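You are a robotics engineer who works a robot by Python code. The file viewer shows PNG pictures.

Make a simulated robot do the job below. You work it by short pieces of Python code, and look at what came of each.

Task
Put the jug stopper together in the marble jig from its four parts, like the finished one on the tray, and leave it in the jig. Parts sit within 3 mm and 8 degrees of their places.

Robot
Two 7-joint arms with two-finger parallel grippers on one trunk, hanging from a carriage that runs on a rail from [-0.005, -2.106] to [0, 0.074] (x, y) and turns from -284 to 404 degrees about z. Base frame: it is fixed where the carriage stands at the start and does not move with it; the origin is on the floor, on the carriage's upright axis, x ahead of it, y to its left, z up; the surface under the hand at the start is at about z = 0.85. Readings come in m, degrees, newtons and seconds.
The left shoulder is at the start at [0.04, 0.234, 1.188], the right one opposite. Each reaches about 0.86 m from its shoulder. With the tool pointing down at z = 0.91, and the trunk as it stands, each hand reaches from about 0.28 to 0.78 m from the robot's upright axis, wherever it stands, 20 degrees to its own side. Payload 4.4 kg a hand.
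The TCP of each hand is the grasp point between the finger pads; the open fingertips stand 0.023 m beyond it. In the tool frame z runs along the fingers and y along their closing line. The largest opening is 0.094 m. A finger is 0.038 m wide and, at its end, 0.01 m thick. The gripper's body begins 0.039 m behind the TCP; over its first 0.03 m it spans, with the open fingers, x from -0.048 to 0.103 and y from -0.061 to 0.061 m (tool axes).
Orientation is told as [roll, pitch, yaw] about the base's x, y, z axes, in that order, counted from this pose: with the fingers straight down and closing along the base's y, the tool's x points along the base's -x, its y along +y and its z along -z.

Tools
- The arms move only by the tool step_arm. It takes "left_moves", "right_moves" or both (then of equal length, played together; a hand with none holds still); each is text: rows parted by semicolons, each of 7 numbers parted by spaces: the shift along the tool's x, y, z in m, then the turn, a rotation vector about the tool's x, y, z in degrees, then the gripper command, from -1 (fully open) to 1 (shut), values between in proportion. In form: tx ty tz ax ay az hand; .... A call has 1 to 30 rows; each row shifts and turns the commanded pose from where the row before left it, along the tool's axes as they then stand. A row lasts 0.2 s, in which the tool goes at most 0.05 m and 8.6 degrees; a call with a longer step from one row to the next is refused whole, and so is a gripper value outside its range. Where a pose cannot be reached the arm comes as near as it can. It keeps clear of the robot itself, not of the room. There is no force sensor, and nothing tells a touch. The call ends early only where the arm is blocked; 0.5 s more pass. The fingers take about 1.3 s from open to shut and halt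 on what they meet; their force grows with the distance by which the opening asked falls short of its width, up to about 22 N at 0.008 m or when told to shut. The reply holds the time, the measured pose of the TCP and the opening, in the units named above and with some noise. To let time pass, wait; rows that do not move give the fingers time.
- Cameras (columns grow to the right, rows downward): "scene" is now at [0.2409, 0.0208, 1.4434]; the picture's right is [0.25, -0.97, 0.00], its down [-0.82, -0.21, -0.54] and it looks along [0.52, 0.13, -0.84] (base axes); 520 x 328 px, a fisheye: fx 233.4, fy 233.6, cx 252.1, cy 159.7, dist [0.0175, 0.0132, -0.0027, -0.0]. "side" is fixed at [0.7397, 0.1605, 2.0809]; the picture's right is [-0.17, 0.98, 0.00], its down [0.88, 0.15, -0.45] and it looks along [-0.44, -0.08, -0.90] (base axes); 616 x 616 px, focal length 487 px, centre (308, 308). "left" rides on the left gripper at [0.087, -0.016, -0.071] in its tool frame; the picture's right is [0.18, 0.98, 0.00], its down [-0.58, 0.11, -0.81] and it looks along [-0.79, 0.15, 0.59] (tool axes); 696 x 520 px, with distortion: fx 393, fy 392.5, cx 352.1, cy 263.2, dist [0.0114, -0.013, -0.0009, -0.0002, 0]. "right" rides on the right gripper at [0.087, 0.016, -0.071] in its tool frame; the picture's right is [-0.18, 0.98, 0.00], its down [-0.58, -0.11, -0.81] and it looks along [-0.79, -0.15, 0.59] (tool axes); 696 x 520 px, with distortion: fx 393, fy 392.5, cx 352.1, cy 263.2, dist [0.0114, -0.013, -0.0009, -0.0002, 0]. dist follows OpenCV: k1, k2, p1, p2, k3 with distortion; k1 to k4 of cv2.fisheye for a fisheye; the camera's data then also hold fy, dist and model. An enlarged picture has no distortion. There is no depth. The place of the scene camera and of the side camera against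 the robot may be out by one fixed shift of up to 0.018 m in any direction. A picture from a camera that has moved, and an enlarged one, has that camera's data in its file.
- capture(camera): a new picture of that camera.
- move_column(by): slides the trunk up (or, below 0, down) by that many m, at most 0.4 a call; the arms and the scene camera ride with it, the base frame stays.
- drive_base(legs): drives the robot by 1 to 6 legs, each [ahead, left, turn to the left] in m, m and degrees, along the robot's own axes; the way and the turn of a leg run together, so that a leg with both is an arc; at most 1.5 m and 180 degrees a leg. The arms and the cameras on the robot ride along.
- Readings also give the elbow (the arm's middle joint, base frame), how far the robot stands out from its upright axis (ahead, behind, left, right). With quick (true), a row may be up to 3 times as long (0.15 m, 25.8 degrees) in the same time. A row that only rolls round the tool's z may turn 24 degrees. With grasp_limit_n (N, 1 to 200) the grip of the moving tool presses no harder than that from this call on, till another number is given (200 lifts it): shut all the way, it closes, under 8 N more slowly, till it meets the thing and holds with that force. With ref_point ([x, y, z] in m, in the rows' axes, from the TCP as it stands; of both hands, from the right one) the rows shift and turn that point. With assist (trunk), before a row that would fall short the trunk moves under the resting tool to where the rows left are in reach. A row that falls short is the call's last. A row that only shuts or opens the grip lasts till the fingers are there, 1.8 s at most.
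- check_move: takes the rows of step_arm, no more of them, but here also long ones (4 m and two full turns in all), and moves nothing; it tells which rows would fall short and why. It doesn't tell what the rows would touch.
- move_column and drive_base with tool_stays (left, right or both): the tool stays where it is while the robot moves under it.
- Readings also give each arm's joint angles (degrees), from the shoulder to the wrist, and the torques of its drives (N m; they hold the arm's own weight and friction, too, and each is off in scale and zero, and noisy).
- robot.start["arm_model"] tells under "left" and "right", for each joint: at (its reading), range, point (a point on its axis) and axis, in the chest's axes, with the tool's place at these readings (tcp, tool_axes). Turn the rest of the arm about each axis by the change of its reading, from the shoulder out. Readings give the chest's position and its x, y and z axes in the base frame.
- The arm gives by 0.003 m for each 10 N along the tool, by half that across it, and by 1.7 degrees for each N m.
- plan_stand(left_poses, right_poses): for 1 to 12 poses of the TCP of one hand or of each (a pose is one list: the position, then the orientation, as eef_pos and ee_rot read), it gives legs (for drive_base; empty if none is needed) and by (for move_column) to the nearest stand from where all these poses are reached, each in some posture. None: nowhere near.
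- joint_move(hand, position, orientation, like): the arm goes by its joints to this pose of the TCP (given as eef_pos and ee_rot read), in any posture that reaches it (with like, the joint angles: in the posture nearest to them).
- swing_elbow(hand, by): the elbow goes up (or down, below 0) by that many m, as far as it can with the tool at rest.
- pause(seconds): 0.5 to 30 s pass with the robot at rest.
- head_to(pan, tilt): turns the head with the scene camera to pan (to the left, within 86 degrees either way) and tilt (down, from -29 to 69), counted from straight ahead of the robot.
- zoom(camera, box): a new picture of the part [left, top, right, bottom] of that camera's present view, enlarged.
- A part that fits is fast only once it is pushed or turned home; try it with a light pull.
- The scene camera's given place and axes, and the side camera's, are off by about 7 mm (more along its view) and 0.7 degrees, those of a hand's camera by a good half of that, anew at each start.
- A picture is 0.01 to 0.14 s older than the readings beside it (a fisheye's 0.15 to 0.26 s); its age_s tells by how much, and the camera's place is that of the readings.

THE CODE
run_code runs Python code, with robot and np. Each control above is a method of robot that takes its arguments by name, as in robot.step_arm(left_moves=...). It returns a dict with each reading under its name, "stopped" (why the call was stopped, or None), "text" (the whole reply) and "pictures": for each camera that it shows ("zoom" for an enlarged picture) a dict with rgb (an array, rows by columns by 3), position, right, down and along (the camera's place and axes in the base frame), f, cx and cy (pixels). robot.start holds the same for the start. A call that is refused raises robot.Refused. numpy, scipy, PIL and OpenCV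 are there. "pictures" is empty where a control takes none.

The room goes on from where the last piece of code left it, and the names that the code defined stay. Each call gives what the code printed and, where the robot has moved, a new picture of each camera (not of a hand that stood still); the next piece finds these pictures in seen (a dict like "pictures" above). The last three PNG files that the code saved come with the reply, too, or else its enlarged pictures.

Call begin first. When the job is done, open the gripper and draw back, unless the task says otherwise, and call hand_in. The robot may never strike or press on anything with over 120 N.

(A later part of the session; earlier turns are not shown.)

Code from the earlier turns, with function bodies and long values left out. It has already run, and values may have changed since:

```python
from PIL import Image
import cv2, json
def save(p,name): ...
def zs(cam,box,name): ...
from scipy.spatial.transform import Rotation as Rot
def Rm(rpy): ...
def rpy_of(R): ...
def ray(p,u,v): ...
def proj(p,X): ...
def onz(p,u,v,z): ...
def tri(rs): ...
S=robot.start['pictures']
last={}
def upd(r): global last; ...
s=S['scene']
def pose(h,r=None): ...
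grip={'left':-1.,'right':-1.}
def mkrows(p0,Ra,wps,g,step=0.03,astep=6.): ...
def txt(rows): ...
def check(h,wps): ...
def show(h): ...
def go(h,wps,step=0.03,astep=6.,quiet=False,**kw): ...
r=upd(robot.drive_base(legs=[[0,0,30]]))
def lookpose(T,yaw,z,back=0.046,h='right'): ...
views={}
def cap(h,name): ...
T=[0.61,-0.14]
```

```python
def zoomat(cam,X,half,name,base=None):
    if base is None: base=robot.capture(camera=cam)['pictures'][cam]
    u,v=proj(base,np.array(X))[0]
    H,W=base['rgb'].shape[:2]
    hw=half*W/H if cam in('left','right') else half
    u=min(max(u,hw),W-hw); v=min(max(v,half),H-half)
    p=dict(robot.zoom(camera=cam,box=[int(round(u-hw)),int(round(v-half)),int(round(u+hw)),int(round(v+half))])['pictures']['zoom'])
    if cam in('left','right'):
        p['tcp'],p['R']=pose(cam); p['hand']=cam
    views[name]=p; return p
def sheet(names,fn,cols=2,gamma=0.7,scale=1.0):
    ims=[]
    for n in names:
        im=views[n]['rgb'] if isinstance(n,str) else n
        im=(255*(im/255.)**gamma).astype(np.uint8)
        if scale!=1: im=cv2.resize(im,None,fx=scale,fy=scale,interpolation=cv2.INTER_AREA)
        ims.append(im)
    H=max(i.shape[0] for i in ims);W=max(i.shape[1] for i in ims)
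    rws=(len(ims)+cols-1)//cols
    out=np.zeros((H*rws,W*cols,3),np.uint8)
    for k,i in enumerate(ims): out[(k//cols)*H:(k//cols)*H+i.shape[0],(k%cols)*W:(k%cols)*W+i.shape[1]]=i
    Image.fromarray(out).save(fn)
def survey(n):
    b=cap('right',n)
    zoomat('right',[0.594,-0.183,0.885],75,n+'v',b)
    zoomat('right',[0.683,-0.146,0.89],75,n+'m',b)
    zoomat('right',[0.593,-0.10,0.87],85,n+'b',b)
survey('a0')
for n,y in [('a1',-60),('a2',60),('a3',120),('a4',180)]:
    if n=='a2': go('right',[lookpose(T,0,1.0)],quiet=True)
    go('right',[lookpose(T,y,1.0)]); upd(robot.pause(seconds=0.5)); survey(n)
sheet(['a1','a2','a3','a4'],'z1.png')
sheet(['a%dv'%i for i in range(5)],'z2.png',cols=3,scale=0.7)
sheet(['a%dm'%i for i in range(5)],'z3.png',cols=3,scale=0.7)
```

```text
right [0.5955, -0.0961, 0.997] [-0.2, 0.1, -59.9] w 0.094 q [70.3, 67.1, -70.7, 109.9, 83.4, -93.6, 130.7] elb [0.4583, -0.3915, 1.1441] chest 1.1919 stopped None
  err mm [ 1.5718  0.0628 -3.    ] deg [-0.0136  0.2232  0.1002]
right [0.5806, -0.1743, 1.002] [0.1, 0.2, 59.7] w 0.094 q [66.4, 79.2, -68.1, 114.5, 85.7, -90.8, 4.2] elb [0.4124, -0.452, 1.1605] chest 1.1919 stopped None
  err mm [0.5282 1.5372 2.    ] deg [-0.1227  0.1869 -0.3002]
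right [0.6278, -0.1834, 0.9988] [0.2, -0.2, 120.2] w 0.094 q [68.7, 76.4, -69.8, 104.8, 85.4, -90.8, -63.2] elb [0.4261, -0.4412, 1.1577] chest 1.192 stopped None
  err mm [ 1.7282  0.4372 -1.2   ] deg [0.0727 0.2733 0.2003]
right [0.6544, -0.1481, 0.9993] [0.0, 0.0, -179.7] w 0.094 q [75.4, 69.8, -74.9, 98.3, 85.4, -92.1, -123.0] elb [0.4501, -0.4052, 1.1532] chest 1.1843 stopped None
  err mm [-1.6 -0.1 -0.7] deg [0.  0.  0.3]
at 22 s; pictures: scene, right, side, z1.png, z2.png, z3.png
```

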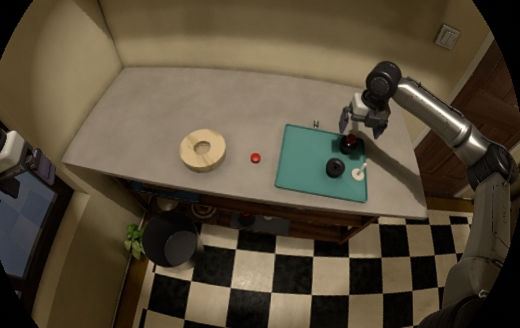

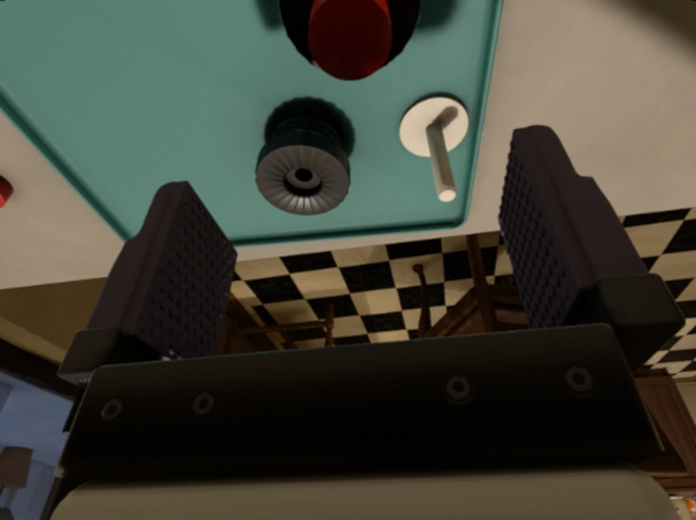

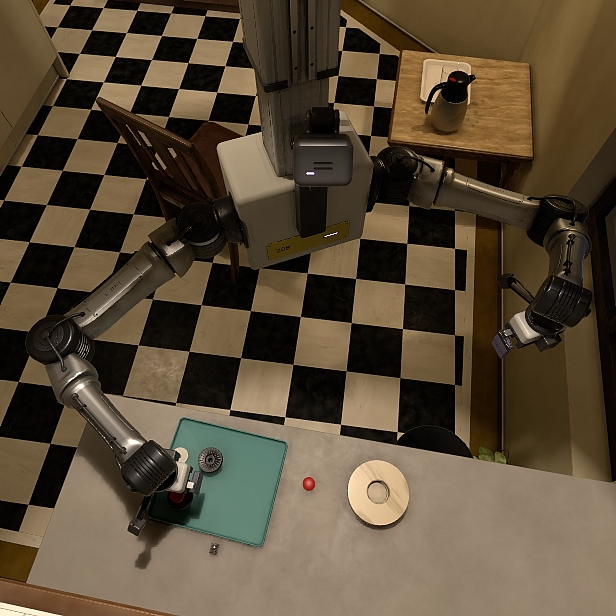

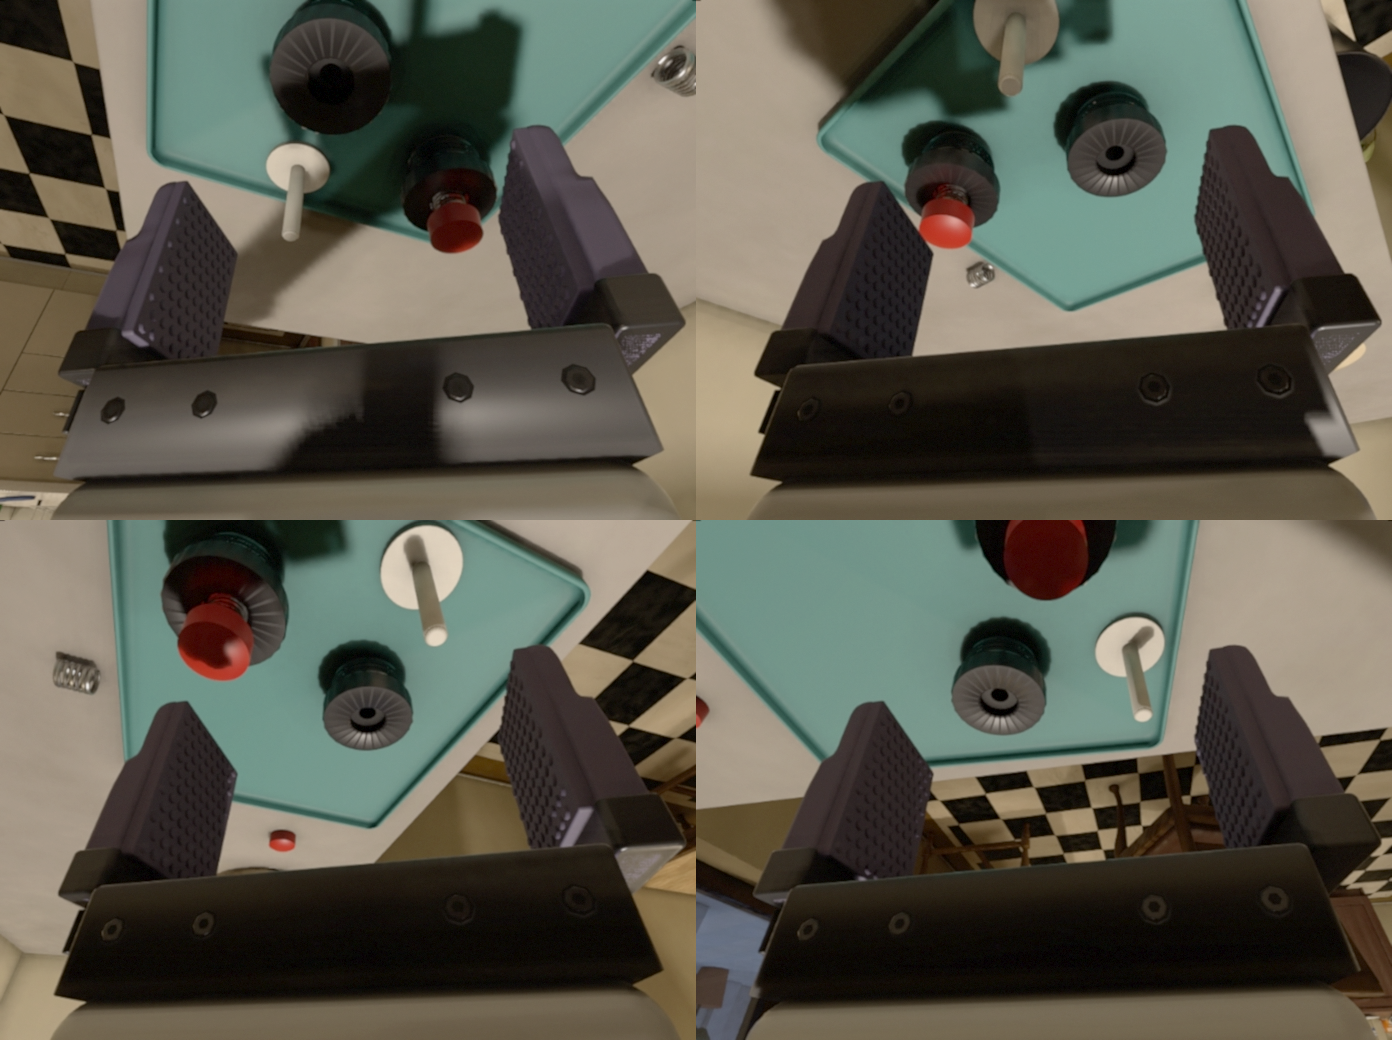

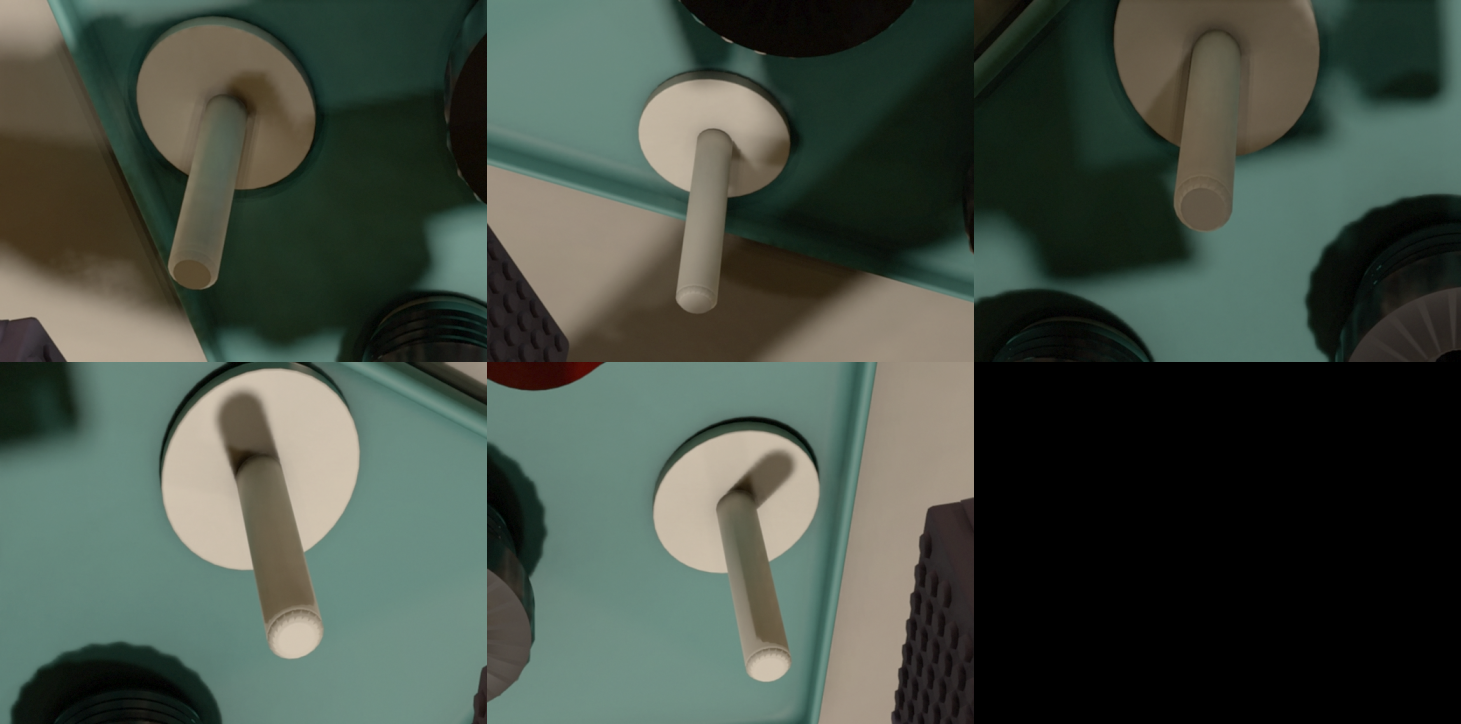

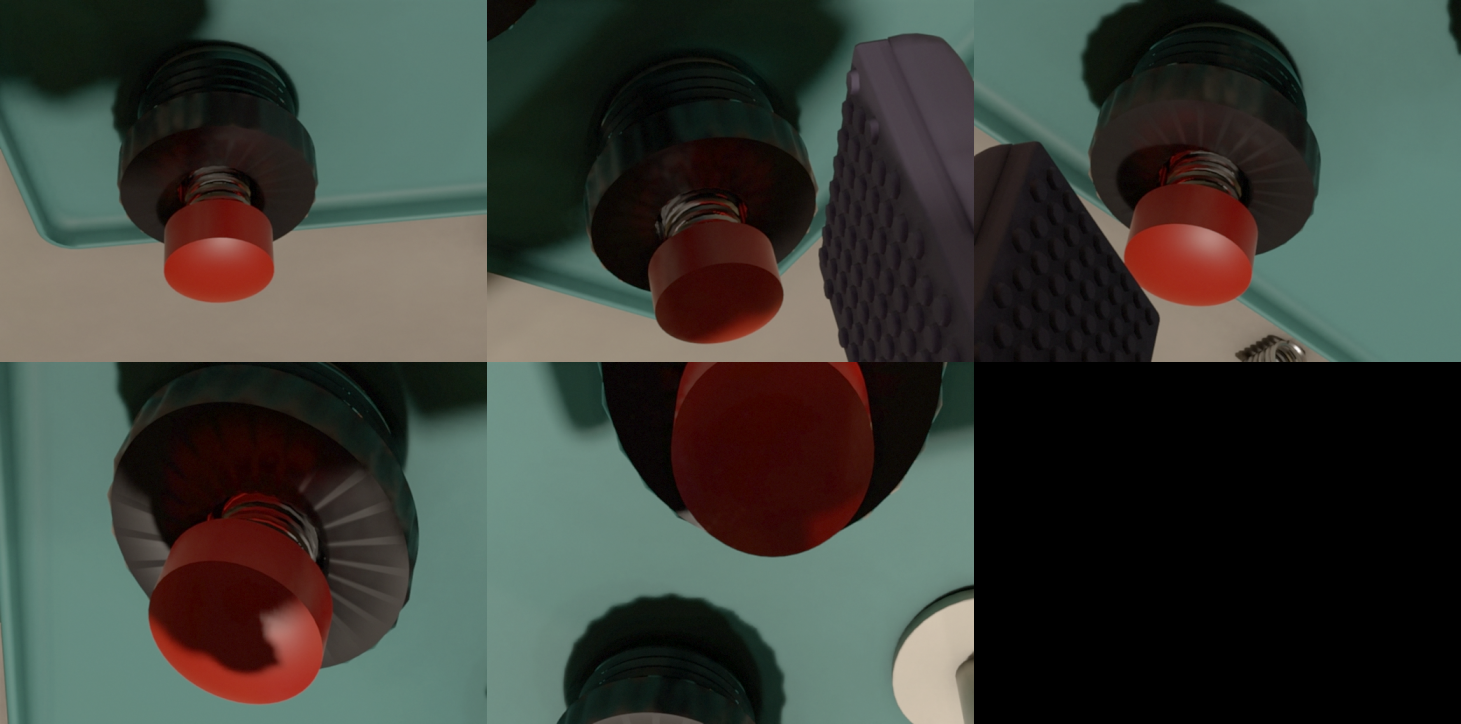

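```python
from scipy.optimize import least_squares
from scipy.ndimage import map_coordinates,gaussian_filter
cal={'right':np.zeros(6),'left':np.zeros(6)}
def C(p,c=None):
    if isinstance(p,str): p=views[p]
    if 'hand' not in p: return p
    c=cal[p['hand']] if c is None else c
    R=p['R']; dR=R@Rot.from_rotvec(c[3:]).as_matrix()@R.T
    q=dict(p); q['position']=p['position']+R@c[:3]
    for k in('right','down','along'): q[k]=dR@p[k]
    return q
obs=[('a0v',0,192/.7,274/.7),('a1v',0,209/.7,299/.7),('a2v',0,229/.7,209/.7),('a3v',0,295/.7,274/.7),('a4v',0,281/.7,303/.7),
('a0v',1,226/.7,106/.7),('a1v',1,227/.7,138/.7),('a2v',1,243/.7,52/.7),('a3v',1,259/.7,112/.7),('a4v',1,249/.7,141/.7),
('a2',2,1114-696,153),('a3',2,367,712-520),('a4',2,999-696,695-520)]
def res(x):
    out=[]
    for n,i,u,v in obs:
        q=C(n,x[:6]); out+=list((proj(q,x[6+3*i:9+3*i])[0]-[u,v])/q['f']*1000)
    return np.r_[out,x[:3]/0.004,x[3:6]/np.radians(0.45)]
x0=np.r_[np.zeros(6),0.594,-0.183,0.915,0.594,-0.183,0.855,0.593,-0.1,0.88]
s=least_squares(res,x0,x_scale=0.001); print(s.x[:3]*1000,np.degrees(s.x[3:6]),s.x[6:].reshape(-1,3)); print(s.fun.round(1))
cal['right']=s.x[:6]
for n in ['a0','a1','a2','a3','a4']: print(views[n]['tcp'],views[n]['R'].T@(views[n]['position']-views[n]['tcp']),views[n]['R'].T@views[n]['along'])
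sheet(['a%db'%i for i in range(5)],'z1.png',cols=3,scale=0.7)
```

```text
[9.445  2.2368 2.5616] [-0.4624  0.4989  0.386 ] [[ 0.5877 -0.1911  0.9055]
 [ 0.5871 -0.1915  0.841 ]
 [ 0.5869 -0.1044  0.8676]]
[-0.9  2.5  0.1 -1.4  0.9 -3.  -2.2  2.1  1.  -0.1 -1.5  5.9 -0.9 -3.
  2.1 -3.1 -0.6  1.  -0.7 -0.9  0.9 -0.2 -0.2  2.8  2.  -2.5  2.4  0.6
  0.6 -1.   1.1  0.9]
[ 0.5642 -0.1332  1.0026] [ 0.0885  0.0153 -0.0709] [-0.7927 -0.1485  0.5913]
[ 0.5954 -0.0961  0.997 ] [ 0.0877  0.0154 -0.0727] [-0.7937 -0.1471  0.5902]
[ 0.5803 -0.1746  1.0018] [ 0.0871  0.0149 -0.0711] [-0.793  -0.1464  0.5914]
[ 0.6282 -0.1835  0.9988] [ 0.0873  0.018  -0.0712] [-0.793  -0.1476  0.5912]
[ 0.6545 -0.148   0.9996] [ 0.0852  0.017  -0.0718] [-0.7921 -0.1505  0.5916]
at 22 s; pictures: z1.png
```

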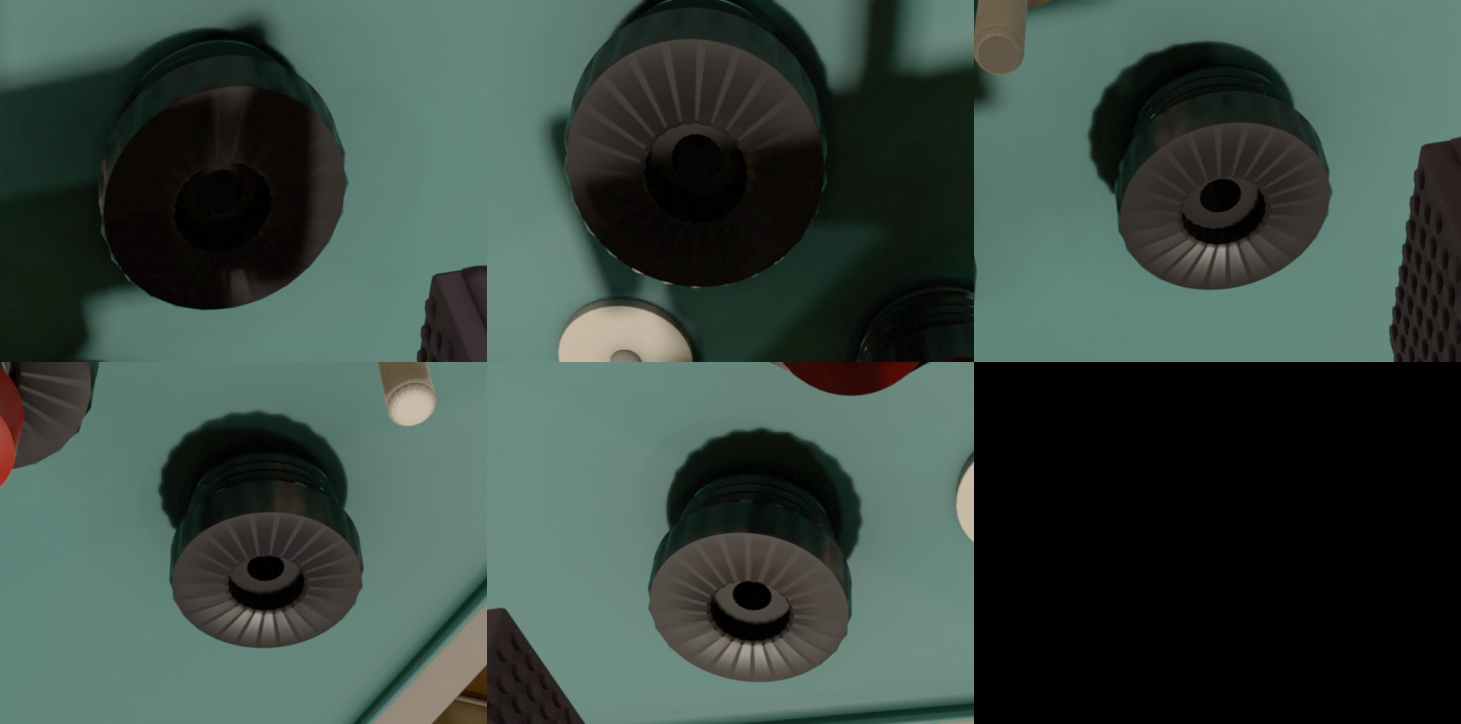

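```python
NOM={'right':(np.array([0.087,0.016,-0.071])),'left':np.array([0.087,-0.016,-0.071])}
# camera axes in the tool frame, averaged from the pictures so far
def axes(p): 
    M=np.stack([p['right'],p['down'],p['along']],1); U,_,Vt=np.linalg.svd(M); return U@Vt
AX={'right':Rot.from_matrix([views[n]['R'].T@axes(views[n]) for n in ['a0','a1','a2','a3','a4']]+[Rm([-0.1,0,0]).T@axes(S['right'])]).mean().as_matrix()}
AX['left']=np.diag([1,-1,1])@AX['right']@np.diag([-1,1,1])
print(AX)
def campose(p,h):
    R=axes(p)@AX[h].T; return p['position']-R@NOM[h],R
cmd={}
def sync(h):
    cmd[h]=campose(robot.capture(camera=h)['pictures'][h],h)
sync('right'); sync('left')
def go(h,wps,step=0.03,astep=6.,quiet=False,**kw):
    p0,Ra=cmd[h]
    rows=mkrows(p0,Ra,wps,grip[h],step,astep)
    ok=True
    for i in range(0,len(rows),30):
        r=upd(robot.step_arm(**{h+'_moves':txt(rows[i:i+30])},**kw))
        if r['stopped']: print('STOPPED',r['stopped'],r['text']); ok=False; break
    if ok: cmd[h]=(np.array(wps[-1][0],float),wps[-1][1])
    else: sync(h)
    if not quiet: rep(h)
    return r
def rep(h):
    p,R=pose(h); pc,Rc=campose(robot.capture(camera=h)['pictures'][h],h); t,Rt=cmd[h]
    print(h,'cmd',t,rpy_of(Rt).round(1),'w',last[h+'_width'],'q',last[h+'_joint angles'],'chest',last['chest position'][2])
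    print('   read-cmd',((p-t)*1000).round(1),np.degrees(Rot.from_matrix(R@Rt.T).as_rotvec()).round(2),' cam-cmd',((pc-t)*1000).round(1),np.degrees(Rot.from_matrix(Rc@Rt.T).as_rotvec()).round(2))
def check(h,wps):
    p0,Ra=cmd[h]
    rows=mkrows(p0,Ra,wps,grip[h],step=0.3,astep=45)
    return robot.check_move(**{h+'_moves':txt(rows)})['text']
def tag(p,h):
    p['tcp'],p['R']=pose(h); p['hand']=h; p['cmd']=cmd[h]; return p
def cap(h,name):
    views[name]=tag(dict(robot.capture(camera=h)['pictures'][h]),h); return views[name]
def survey(n):
    b=cap('right',n)
    zoomat('right',[0.589,-0.190,0.88],75,n+'v',b)
    zoomat('right',[0.68,-0.152,0.89],75,n+'m',b)
    zoomat('right',[0.588,-0.104,0.87],75,n+'b',b)
P=[('b0',[0.68,-0.16,1.08],[0,0,180]),('b1',[0.70,-0.16,0.99],[0,0,180]),('b2',[0.60,-0.24,0.98],[0,0,90]),('b3',[0.58,-0.15,1.0],[0,25,90]),('b4',[0.52,-0.15,1.04],[0,0,0]),('b5',[0.50,-0.15,0.95],[0,0,0])]
for n,p,e in P:
    print(check('right',[(np.array(p),Rm(e))]))
    go('right',[(np.array(p),Rm(e))]); upd(robot.pause(seconds=0.5)); rep('right'); survey(n)
sheet([p[0] for p in P],'z1.png',cols=3,scale=0.7)
sheet([p[0]+'v' for p in P],'z2.png',cols=3,scale=0.7)
sheet([p[0]+'b' for p in P],'z3.png',cols=3,scale=0.7)
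```

```text
{'right': array([[-0.1834, -0.5812, -0.7928],
       [ 0.983 , -0.1085, -0.1478],
       [-0.0001, -0.8065,  0.5913]]), 'left': array([[ 0.1834, -0.5812, -0.7928],
       [ 0.983 ,  0.1085,  0.1478],
       [ 0.0001, -0.8065,  0.5913]])}
every row is in reach
right cmd [ 0.68 -0.16  1.08] [  0.   0. 180.] w 0.094 q [82.6, 68.0, -70.5, 91.4, 87.6, -102.7, -127.9] chest 1.1843
   read-cmd [ 1.  -2.4  1.2] [-0.   0.1  0.1]  cam-cmd [-0.2 -3.4  2.9] [-0.03  0.19  0.07]
right cmd [ 0.68 -0.16  1.08] [  0.   0. 180.] w 0.094 q [82.6, 68.0, -70.5, 91.5, 87.6, -102.7, -127.8] chest 1.1843
   read-cmd [ 0.6 -2.2  0.9] [-0.1  0.1  0.1]  cam-cmd [-0.5 -3.3  2.5] [-0.08  0.17  0.06]
every row is in reach
right cmd [ 0.7  -0.16  0.99] [  0.   0. 180.] w 0.094 q [75.7, 66.0, -75.0, 86.7, 84.3, -91.7, -130.7] chest 1.1847
   read-cmd [2.  3.4 4.1] [-0.1  0.1  0.1]  cam-cmd [1.3 0.6 3.6] [-0.02  0.17  0.02]
right cmd [ 0.7  -0.16  0.99] [  0.   0. 180.] w 0.094 q [75.8, 66.0, -74.9, 86.7, 84.2, -91.7, -130.7] chest 1.1847
   read-cmd [1.8 3.3 4.5] [-0.1  0.1  0.1]  cam-cmd [1.2 0.6 3.8] [-0.    0.13  0.02]
every row is in reach
right cmd [ 0.6  -0.24  0.98] [ 0.  0. 90.] w 0.094 q [66.0, 85.8, -71.9, 109.7, 86.0, -85.1, -36.6] chest 1.1847
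   read-cmd [ 2.1  1.2 -0.3] [-0.3 -0.4  0. ]  cam-cmd [ 1.1  0.3 -0.9] [-0.23 -0.31 -0.03]
right cmd [ 0.6  -0.24  0.98] [ 0.  0. 90.] w 0.094 q [66.0, 85.8, -72.0, 109.7, 86.1, -85.1, -36.7] chest 1.1847
   read-cmd [ 2.2  0.9 -0.5] [-0.3 -0.3  0.1]  cam-cmd [ 1.1 -0.1 -1.1] [-0.23 -0.27  0.06]
every row is in reach
right cmd [ 0.58 -0.15  1.  ] [ 0. 25. 90.] w 0.094 q [74.8, 66.0, -78.5, 111.5, 75.9, -114.2, -17.1] chest 1.1917
   read-cmd [3.6 0.6 0. ] [-0.3  -0.27 -0.07]  cam-cmd [ 2.6 -0.2 -1.3] [-0.27 -0.38 -0.06]
right cmd [ 0.58 -0.15  1.  ] [ 0. 25. 90.] w 0.094 q [74.8, 66.1, -78.5, 111.6, 76.0, -114.1, -17.1] chest 1.1918
   read-cmd [3.4 0.7 0.5] [-0.3  -0.27 -0.07]  cam-cmd [ 3.6  0.1 -0.2] [-0.22 -0.28 -0.08]
every row is in reach
right cmd [ 0.52 -0.15  1.04] [0. 0. 0.] w 0.094 q [78.2, 80.5, -74.4, 126.9, 90.6, -94.3, 76.0] chest 1.1868
   read-cmd [ 0.4  0.2 -0.1] [-0.1  0.  -0.4]  cam-cmd [ 1.  -0.4 -1. ] [-0.13 -0.15 -0.4 ]
right cmd [ 0.52 -0.15  1.04] [0. 0. 0.] w 0.094 q [78.2, 80.4, -74.5, 126.8, 90.7, -94.3, 75.9] chest 1.1868
   read-cmd [ 0.7  0.2 -0.2] [-0.1  0.  -0.2]  cam-cmd [ 0.4  0.5 -2. ] [-0.07 -0.08 -0.33]
every row is in reach
right cmd [ 0.5  -0.15  0.95] [0. 0. 0.] w 0.094 q [67.5, 80.6, -80.3, 129.2, 79.1, -82.7, 78.7] chest 1.1868
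   read-cmd [-0.3 -0.7 -3.3] [-0.1  0.  -0.2]  cam-cmd [ 0.3 -0.4 -3.4] [-0.12 -0.2  -0.28]
right cmd [ 0.5  -0.15  0.95] [0. 0. 0.] w 0.094 q [67.5, 80.6, -80.3, 129.2, 79.2, -82.7, 78.7] chest 1.1868
   read-cmd [-0.3 -0.7 -3. ] [-0.1  0.  -0.2]  cam-cmd [ 0.2 -0.5 -3.1] [-0.09 -0.22 -0.3 ]
at 37 s; pictures: scene, right, side, z1.png, z2.png, z3.png
```

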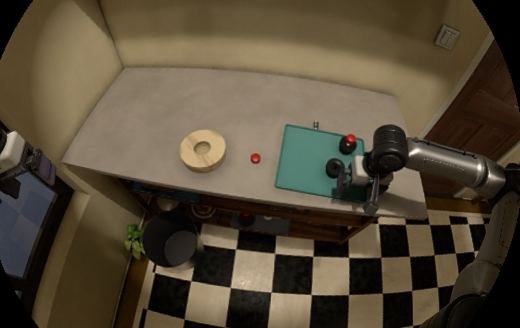

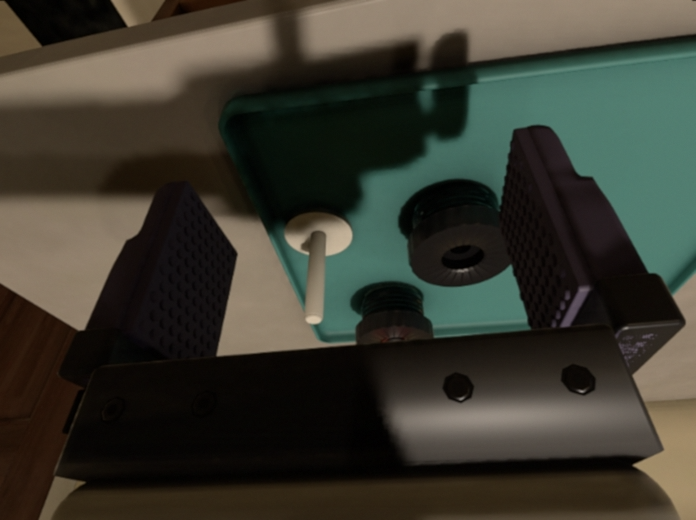

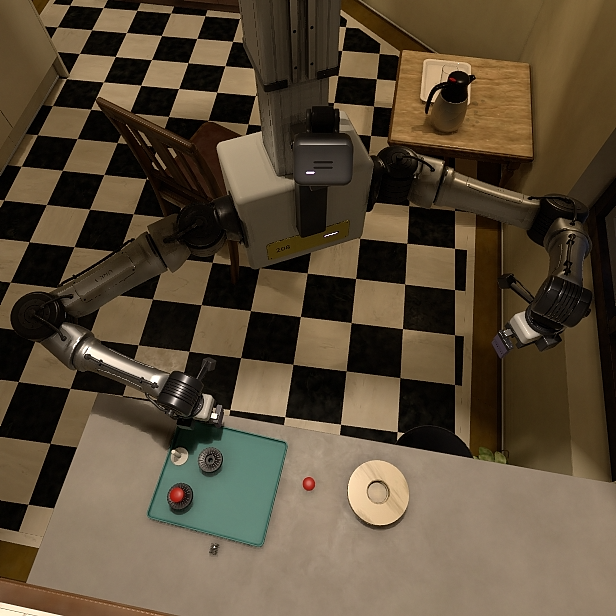

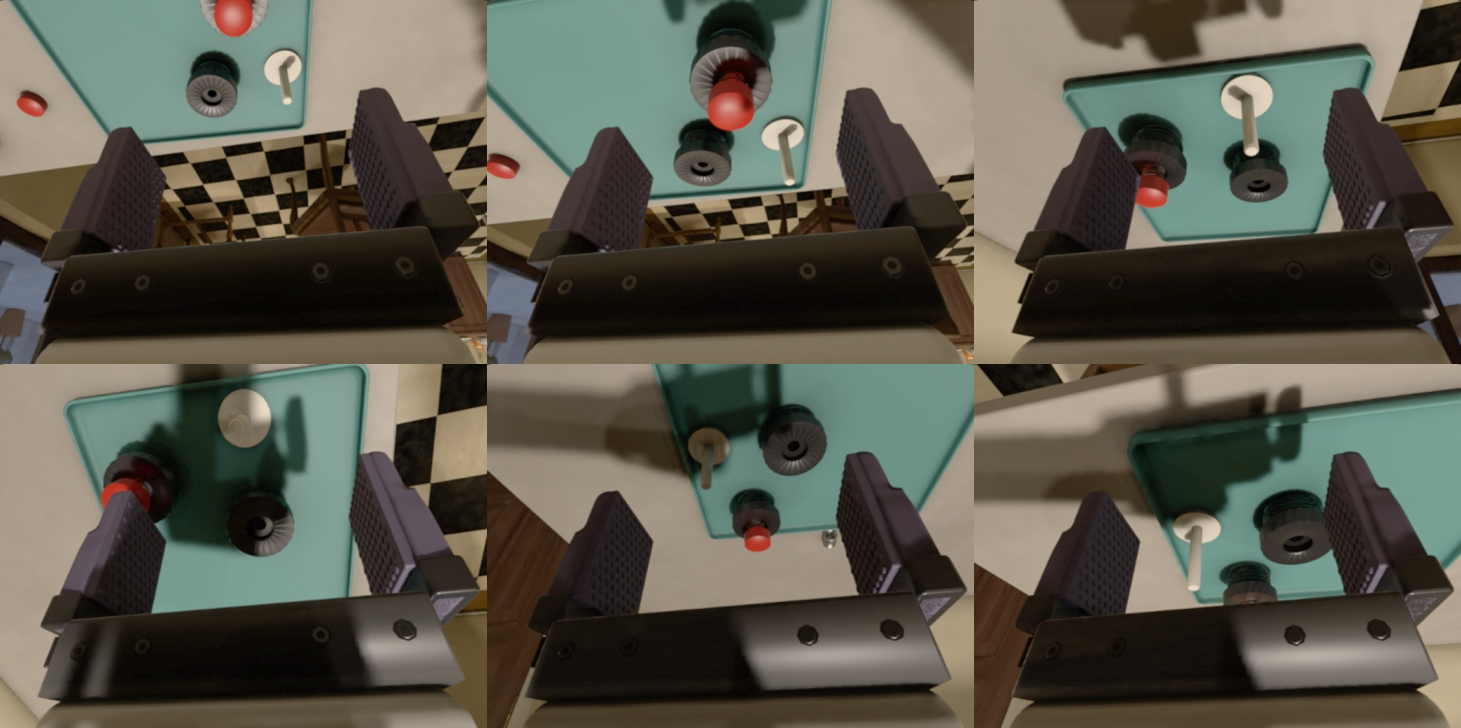

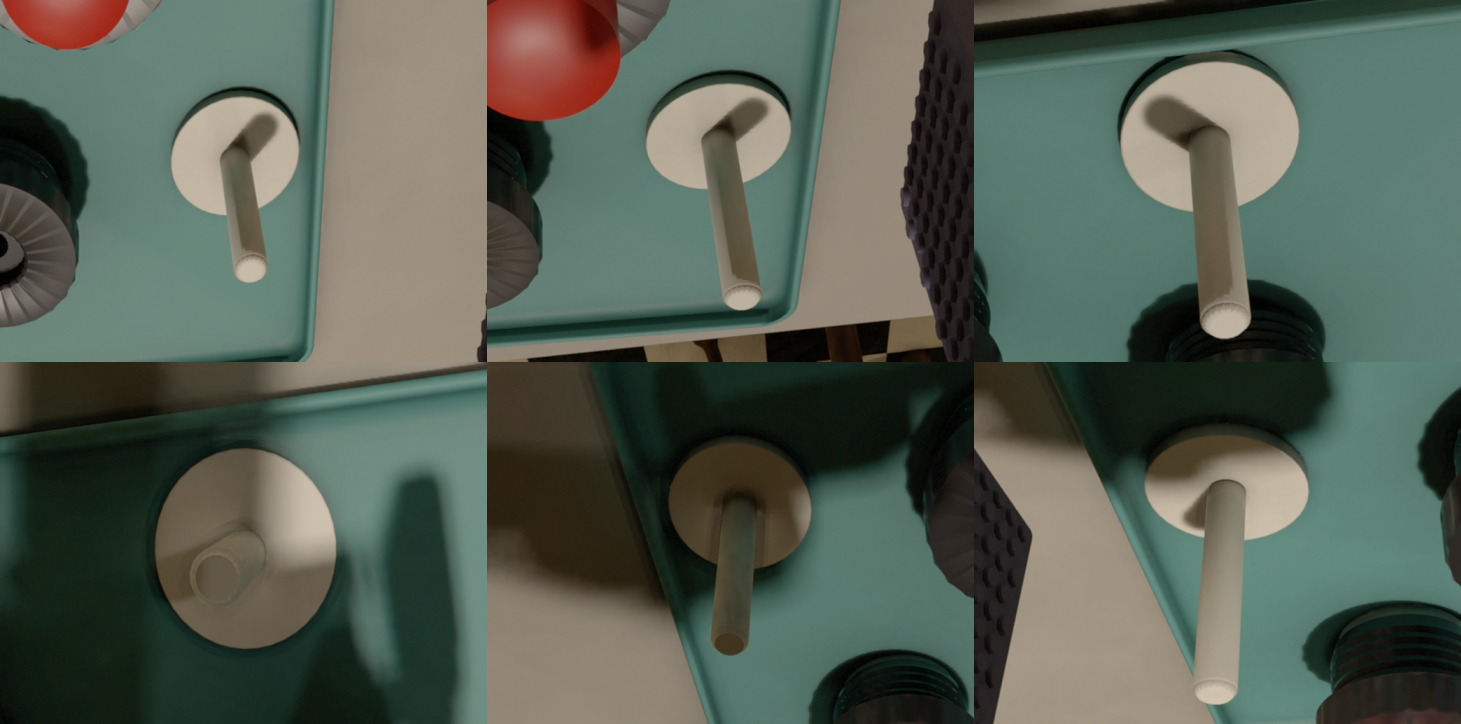

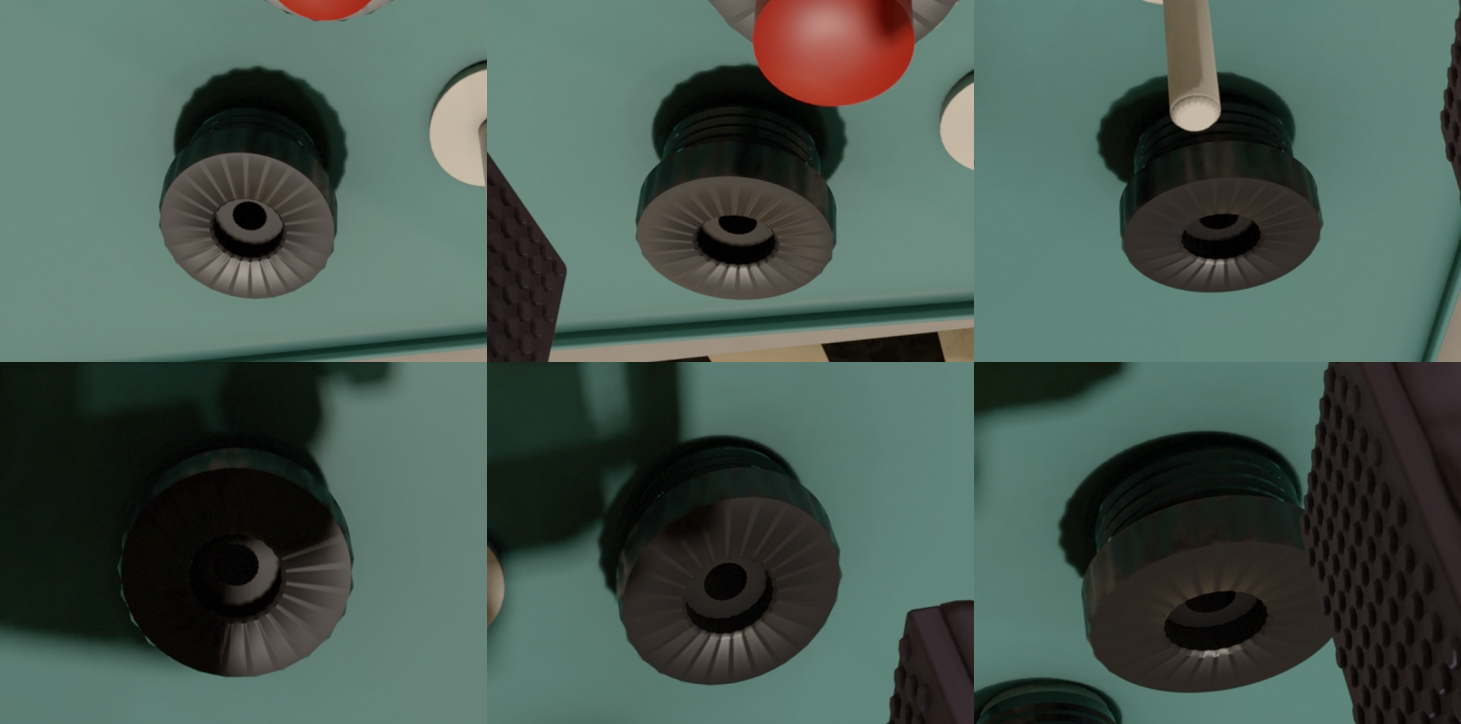

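```python
def fused(p):
    h=p['hand']; pc,Rc=campose(p,h)
    return (pc+p['tcp'])/2, Rot.from_matrix([Rc,p['R']]).mean().as_matrix()
def C(p,c=None,d=None):
    if isinstance(p,str): p=views[p]
    if 'hand' not in p: return p
    h=p['hand']; c=cal[h] if c is None else c
    if 'fz' not in p: p['fz']=fused(p)
    t,R=p['fz']
    if d is not None: t=t+d[:3]; R=Rot.from_rotvec(d[3:]).as_matrix()@R
    M=R@Rot.from_rotvec(c[3:]).as_matrix()@AX[h]
    q=dict(p); q['position']=t+R@(NOM[h]+c[:3]); q['right'],q['down'],q['along']=M.T; q['T']=(t,R)
    return q
def circ(c,r,n=72,ax=(0,0,1),a0=0,a1=360):
    ax=np.array(ax,float); ax/=np.linalg.norm(ax)
    e1=np.array([1.,0,0]) if abs(ax[0])<0.9 else np.array([0,1.,0]); e1=e1-ax*(e1@ax); e1/=np.linalg.norm(e1); e2=np.cross(ax,e1)
    a=np.radians(np.linspace(a0,a1,n,endpoint=(a1-a0)!=360))
    return np.array(c)+r*(np.outer(np.cos(a),e1)+np.outer(np.sin(a),e2))
def edges(q,c,r,w=10,sign=0,n=90,ax=(0,0,1),a0=0,a1=360,thr=1.5,sig=1.0):
    im=gaussian_filter(255*(q['rgb']/255.)**0.7,(sig,sig,0))
    P=proj(q,circ(c,r,n,ax,a0,a1)); P2=proj(q,circ(c,r,n,ax,a0+0.1,a1+0.1)); cc=proj(q,np.array(c))[0]
    out=[]
    for p,p2 in zip(P,P2):
        t=p2-p; t/=np.linalg.norm(t); nn=np.array([t[1],-t[0]]); nn*=np.sign(nn@(p-cc))
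        s=np.arange(-w,w+.01,0.25); L=p+np.outer(s,nn)
        if L.min()<1 or L[:,0].max()>im.shape[1]-2 or L[:,1].max()>im.shape[0]-2: continue
        v=np.stack([map_coordinates(im[...,k],[L[:,1],L[:,0]],order=1) for k in range(3)],1)
        g=np.gradient(v,0.25,axis=0); g=gaussian_filter(g,(2,0))
        m=np.linalg.norm(g,axis=1)/1.73 if sign==0 else sign*g.mean(1)
        i=m.argmax()
        if m[i]>thr and 0<i<len(s)-1: out.append(L[i])
    return np.array(out).reshape(-1,2)
def rays(q,uv):
    uv=np.array(uv,float).reshape(-1,2)
    if 'dist' in q and q['dist'] is not None: return np.array([ray(q,*x)[1] for x in uv])
    d=q['along']+np.outer((uv[:,0]-q['cx'])/q['f'],q['right'])+np.outer((uv[:,1]-q['cy'])/q['f'],q['down'])
    return d/np.linalg.norm(d,axis=1)[:,None]
def cres(q,uv,c,r,ax=(0,0,1)):
    # distance (m, across the ray) of the rays from the circle
    ax=np.array(ax,float); ax/=np.linalg.norm(ax)
    d=rays(q,uv); o=q['position']; X=o+d*(((np.array(c)-o)@ax)/(d@ax))[:,None]
    e=X-c; L=np.linalg.norm(e,axis=1); e/=L[:,None]; tg=np.cross(ax,e)
    nn=np.cross(d,tg); nn/=np.linalg.norm(nn,axis=1)[:,None]
    return (L-r)*np.abs((nn*e).sum(1))
def draw(q,circles=(),pts=(),gamma=0.7):
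    im=np.ascontiguousarray((255*(q['rgb']/255.)**gamma).astype(np.uint8))
    for cc in circles:
        P=proj(q,circ(cc[0],cc[1],60,*cc[2:]))
        for x in P: cv2.circle(im,(int(round(x[0])),int(round(x[1]))),1,(255,255,0),-1)
    for x in pts: cv2.circle(im,(int(round(x[0])),int(round(x[1]))),1,(255,0,255),-1)
    return im
obs=obs[:10]+[(n,i,u/.7,v/.7) for n,i,u,v in [('b0v',0,251,267),('b0v',1,235,157),('b1v',0,255,297),('b1v',1,231,137),('b2v',0,251,321),('b2v',1,235,137),('b3v',0,217,215),('b3v',1,245,187),('b4v',0,243,282),('b4v',1,252,141),('b5v',0,241,330),('b5v',1,252,127),
 ('a2b',2,246,195),('a3b',2,265,205),('a4b',2,264,233),('a1b',2,209,158),('b0b',2,249,215),('b1b',2,250,221),('b3b',2,236,203),('b4b',2,238,219)]]
VN=['a0','a1','a2','a3','a4','b0','b1','b2','b3','b4','b5']
def res(x):
    out=[]; D=x[15:].reshape(-1,6)
    for n,i,u,v in obs:
        q=C(n,x[:6],D[VN.index(n[:2])]); out+=list((proj(q,x[6+3*i:9+3*i])[0]-[u,v])/2.)
    return np.r_[out,x[:3]/0.003,x[3:6]/np.radians(0.4),(D/np.r_[[0.0006]*3,[np.radians(0.06)]*3]).ravel()]
x0=np.r_[np.zeros(6),0.594,-0.183,0.915,0.594,-0.183,0.855,0.593,-0.1,0.88,np.zeros(6*len(VN))]
s=least_squares(res,x0,x_scale=0.001); print(s.x[:3]*1000,np.degrees(s.x[3:6]),s.x[6:15].reshape(-1,3)); print(s.fun[:2*len(obs)].round(1)); print((s.x[15:].reshape(-1,6)[:,:3]*1000).round(1))
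cov=np.linalg.inv(s.jac.T@s.jac); print('sd',np.sqrt(np.diag(cov))[:15]*1000)
cal['right']=s.x[:6]; DV=dict(zip(VN,s.x[15:].reshape(-1,6)))
sheet([draw(C(n+'v',None,DV[n]),[(s.x[9:12],0.019),(s.x[6:9],0.003)]) for n in ['a1','a3','b0','b2','b3','b5']],'z1.png',cols=3,gamma=1,scale=0.7)
```

```text
[3.2655 0.1497 0.6374] [-0.2523 -0.1813 -0.0538] [[ 0.5897 -0.1883  0.9184]
 [ 0.5893 -0.1885  0.8591]
 [ 0.5882 -0.1062  0.8834]]
[ 0.1 -1.3  0.2  0.2 -0.6 -0.1 -0.6  0.4  0.5  0.2 -0.5  1.8 -0.3 -0.2
  0.4 -0.4  1.  -0.3 -0.3  0.  -0.5  0.6 -0.4 -0.8 -0.1 -0.1 -0.4 -0.6
 -0.4  0.1  0.5 -0.1 -0.4 -0.2  0.8  0.7 -0.6 -1.6  0.1  1.9  0.2  1.1
  0.2 -1.2  0.1  0.7  0.3  0.1 -0.1 -0.1  0.1 -0.2 -0.1 -0.3  0.4  0.3
  0.1 -0.7  0.2 -0. ]
[[ 0.4 -0.5  0.1]
 [ 0.   0.2 -0.1]
 [ 0.1 -0.3  0.2]
 [-0.6 -0.1  0.2]
 [-0.  -0.2  0.1]
 [ 0.3  0.7 -0.2]
 [ 0.2  0.  -0.3]
 [-0.1  0.1  0.1]
 [-0.3 -0.1 -0.3]
 [ 0.1 -0.3 -0.1]
 [-0.1  0.4  0.2]]
sd [1.0679 0.8671 1.6972 2.0451 3.4119 4.914  0.3434 0.3438 1.4732 0.3349
 0.3437 1.5568 0.3399 0.3564 1.5281]
at 37 s; pictures: z1.png
```

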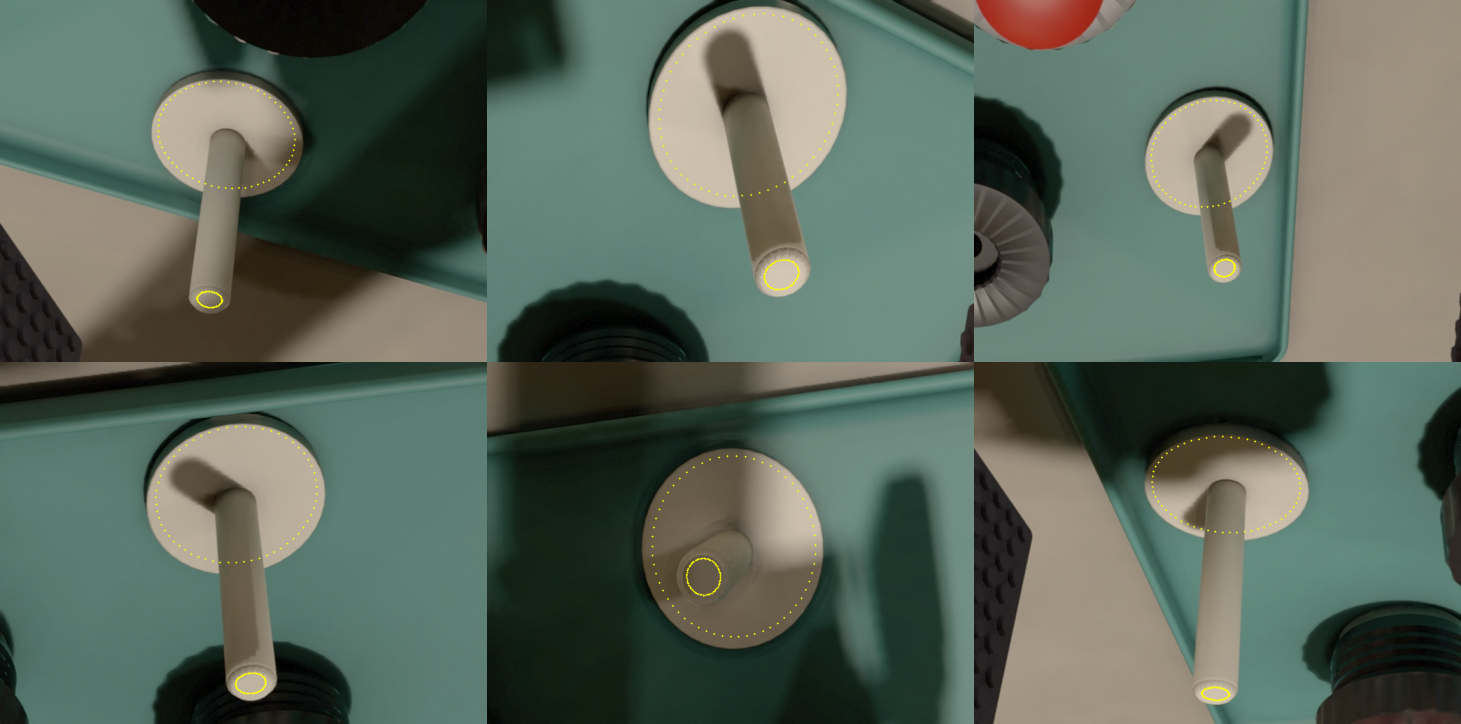

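```python
def V(n): return C(n,None,DV.get(n[:2]))
def fitc(names,c,r,w=8,sign=0,fix=None,it=2,arc=None,**kw):
    x=np.r_[c,r]
    for k in range(it):
        Q=[V(n) if isinstance(n,str) else n for n in names]; E=[]
        for q in Q:
            if arc is None: a0,a1=0,360
            else:
                az=np.degrees(np.arctan2(*(q['position']-x[:3])[1::-1])); a0,a1=az+arc[0],az+arc[1]
            E.append(edges(q,x[:3],x[3],w if k==0 else max(4,w/2),sign,a0=a0,a1=a1,**kw))
        def f(y):
            o=[cres(q,e,y[:3],y[3]) for q,e in zip(Q,E) if len(e)]
            if fix: o.append(np.array([(y[i]-v)*100 for i,v in fix.items()]))
            return np.concatenate(o)*1000
        s=least_squares(f,x,loss='cauchy',f_scale=0.15,x_scale=0.001); x=s.x
    print('circle',x[:3],'r %.4f'%x[3],'n',len(s.fun),'med %.2f'%np.median(np.abs(s.fun)))
    return x,Q,E
def showfit(x,Q,E,fn,cols=3,scale=0.7,extra=()):
    sheet([draw(q,[(x[:3],x[3])]+list(extra),e) for q,e in zip(Q,E)],fn,cols=cols,gamma=1,scale=scale)
disc=fitc([n+'v' for n in VN],[0.5893,-0.1885,0.8591],0.021,sign=-1)
btop=fitc([n+'b' for n in ['a1','a2','a3','a4','b0','b1','b2','b4','b5']],[0.5882,-0.1062,0.888],0.027,w=12)
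bpock=fitc([n+'b' for n in ['a2','a3','a4','b0','b1','b2','b4','b5']],[0.5882,-0.1062,0.888],0.0105,w=8)
bhole=fitc([n+'b' for n in ['a2','a3','a4','b0','b4']],[0.5882,-0.1062,0.8834],0.0052,w=8,sign=1)
showfit(*btop,'z1.png',extra=[(bpock[0][:3],bpock[0][3]),(bhole[0][:3],bhole[0][3])])
sheet([n+'m' for n in ['b0','b1','b2','b3','b4','b5']],'z2.png',cols=3,scale=0.7)
```

```text
circle [ 0.5896 -0.1883  0.8607] r 0.0210 n 884 med 0.11
circle [ 0.5881 -0.1063  0.8915] r 0.0280 n 776 med 0.14
circle [ 0.588  -0.1062  0.8905] r 0.0113 n 665 med 0.13
circle [ 0.5881 -0.1064  0.8837] r 0.0056 n 448 med 0.10
at 37 s; pictures: z1.png, z2.png
```

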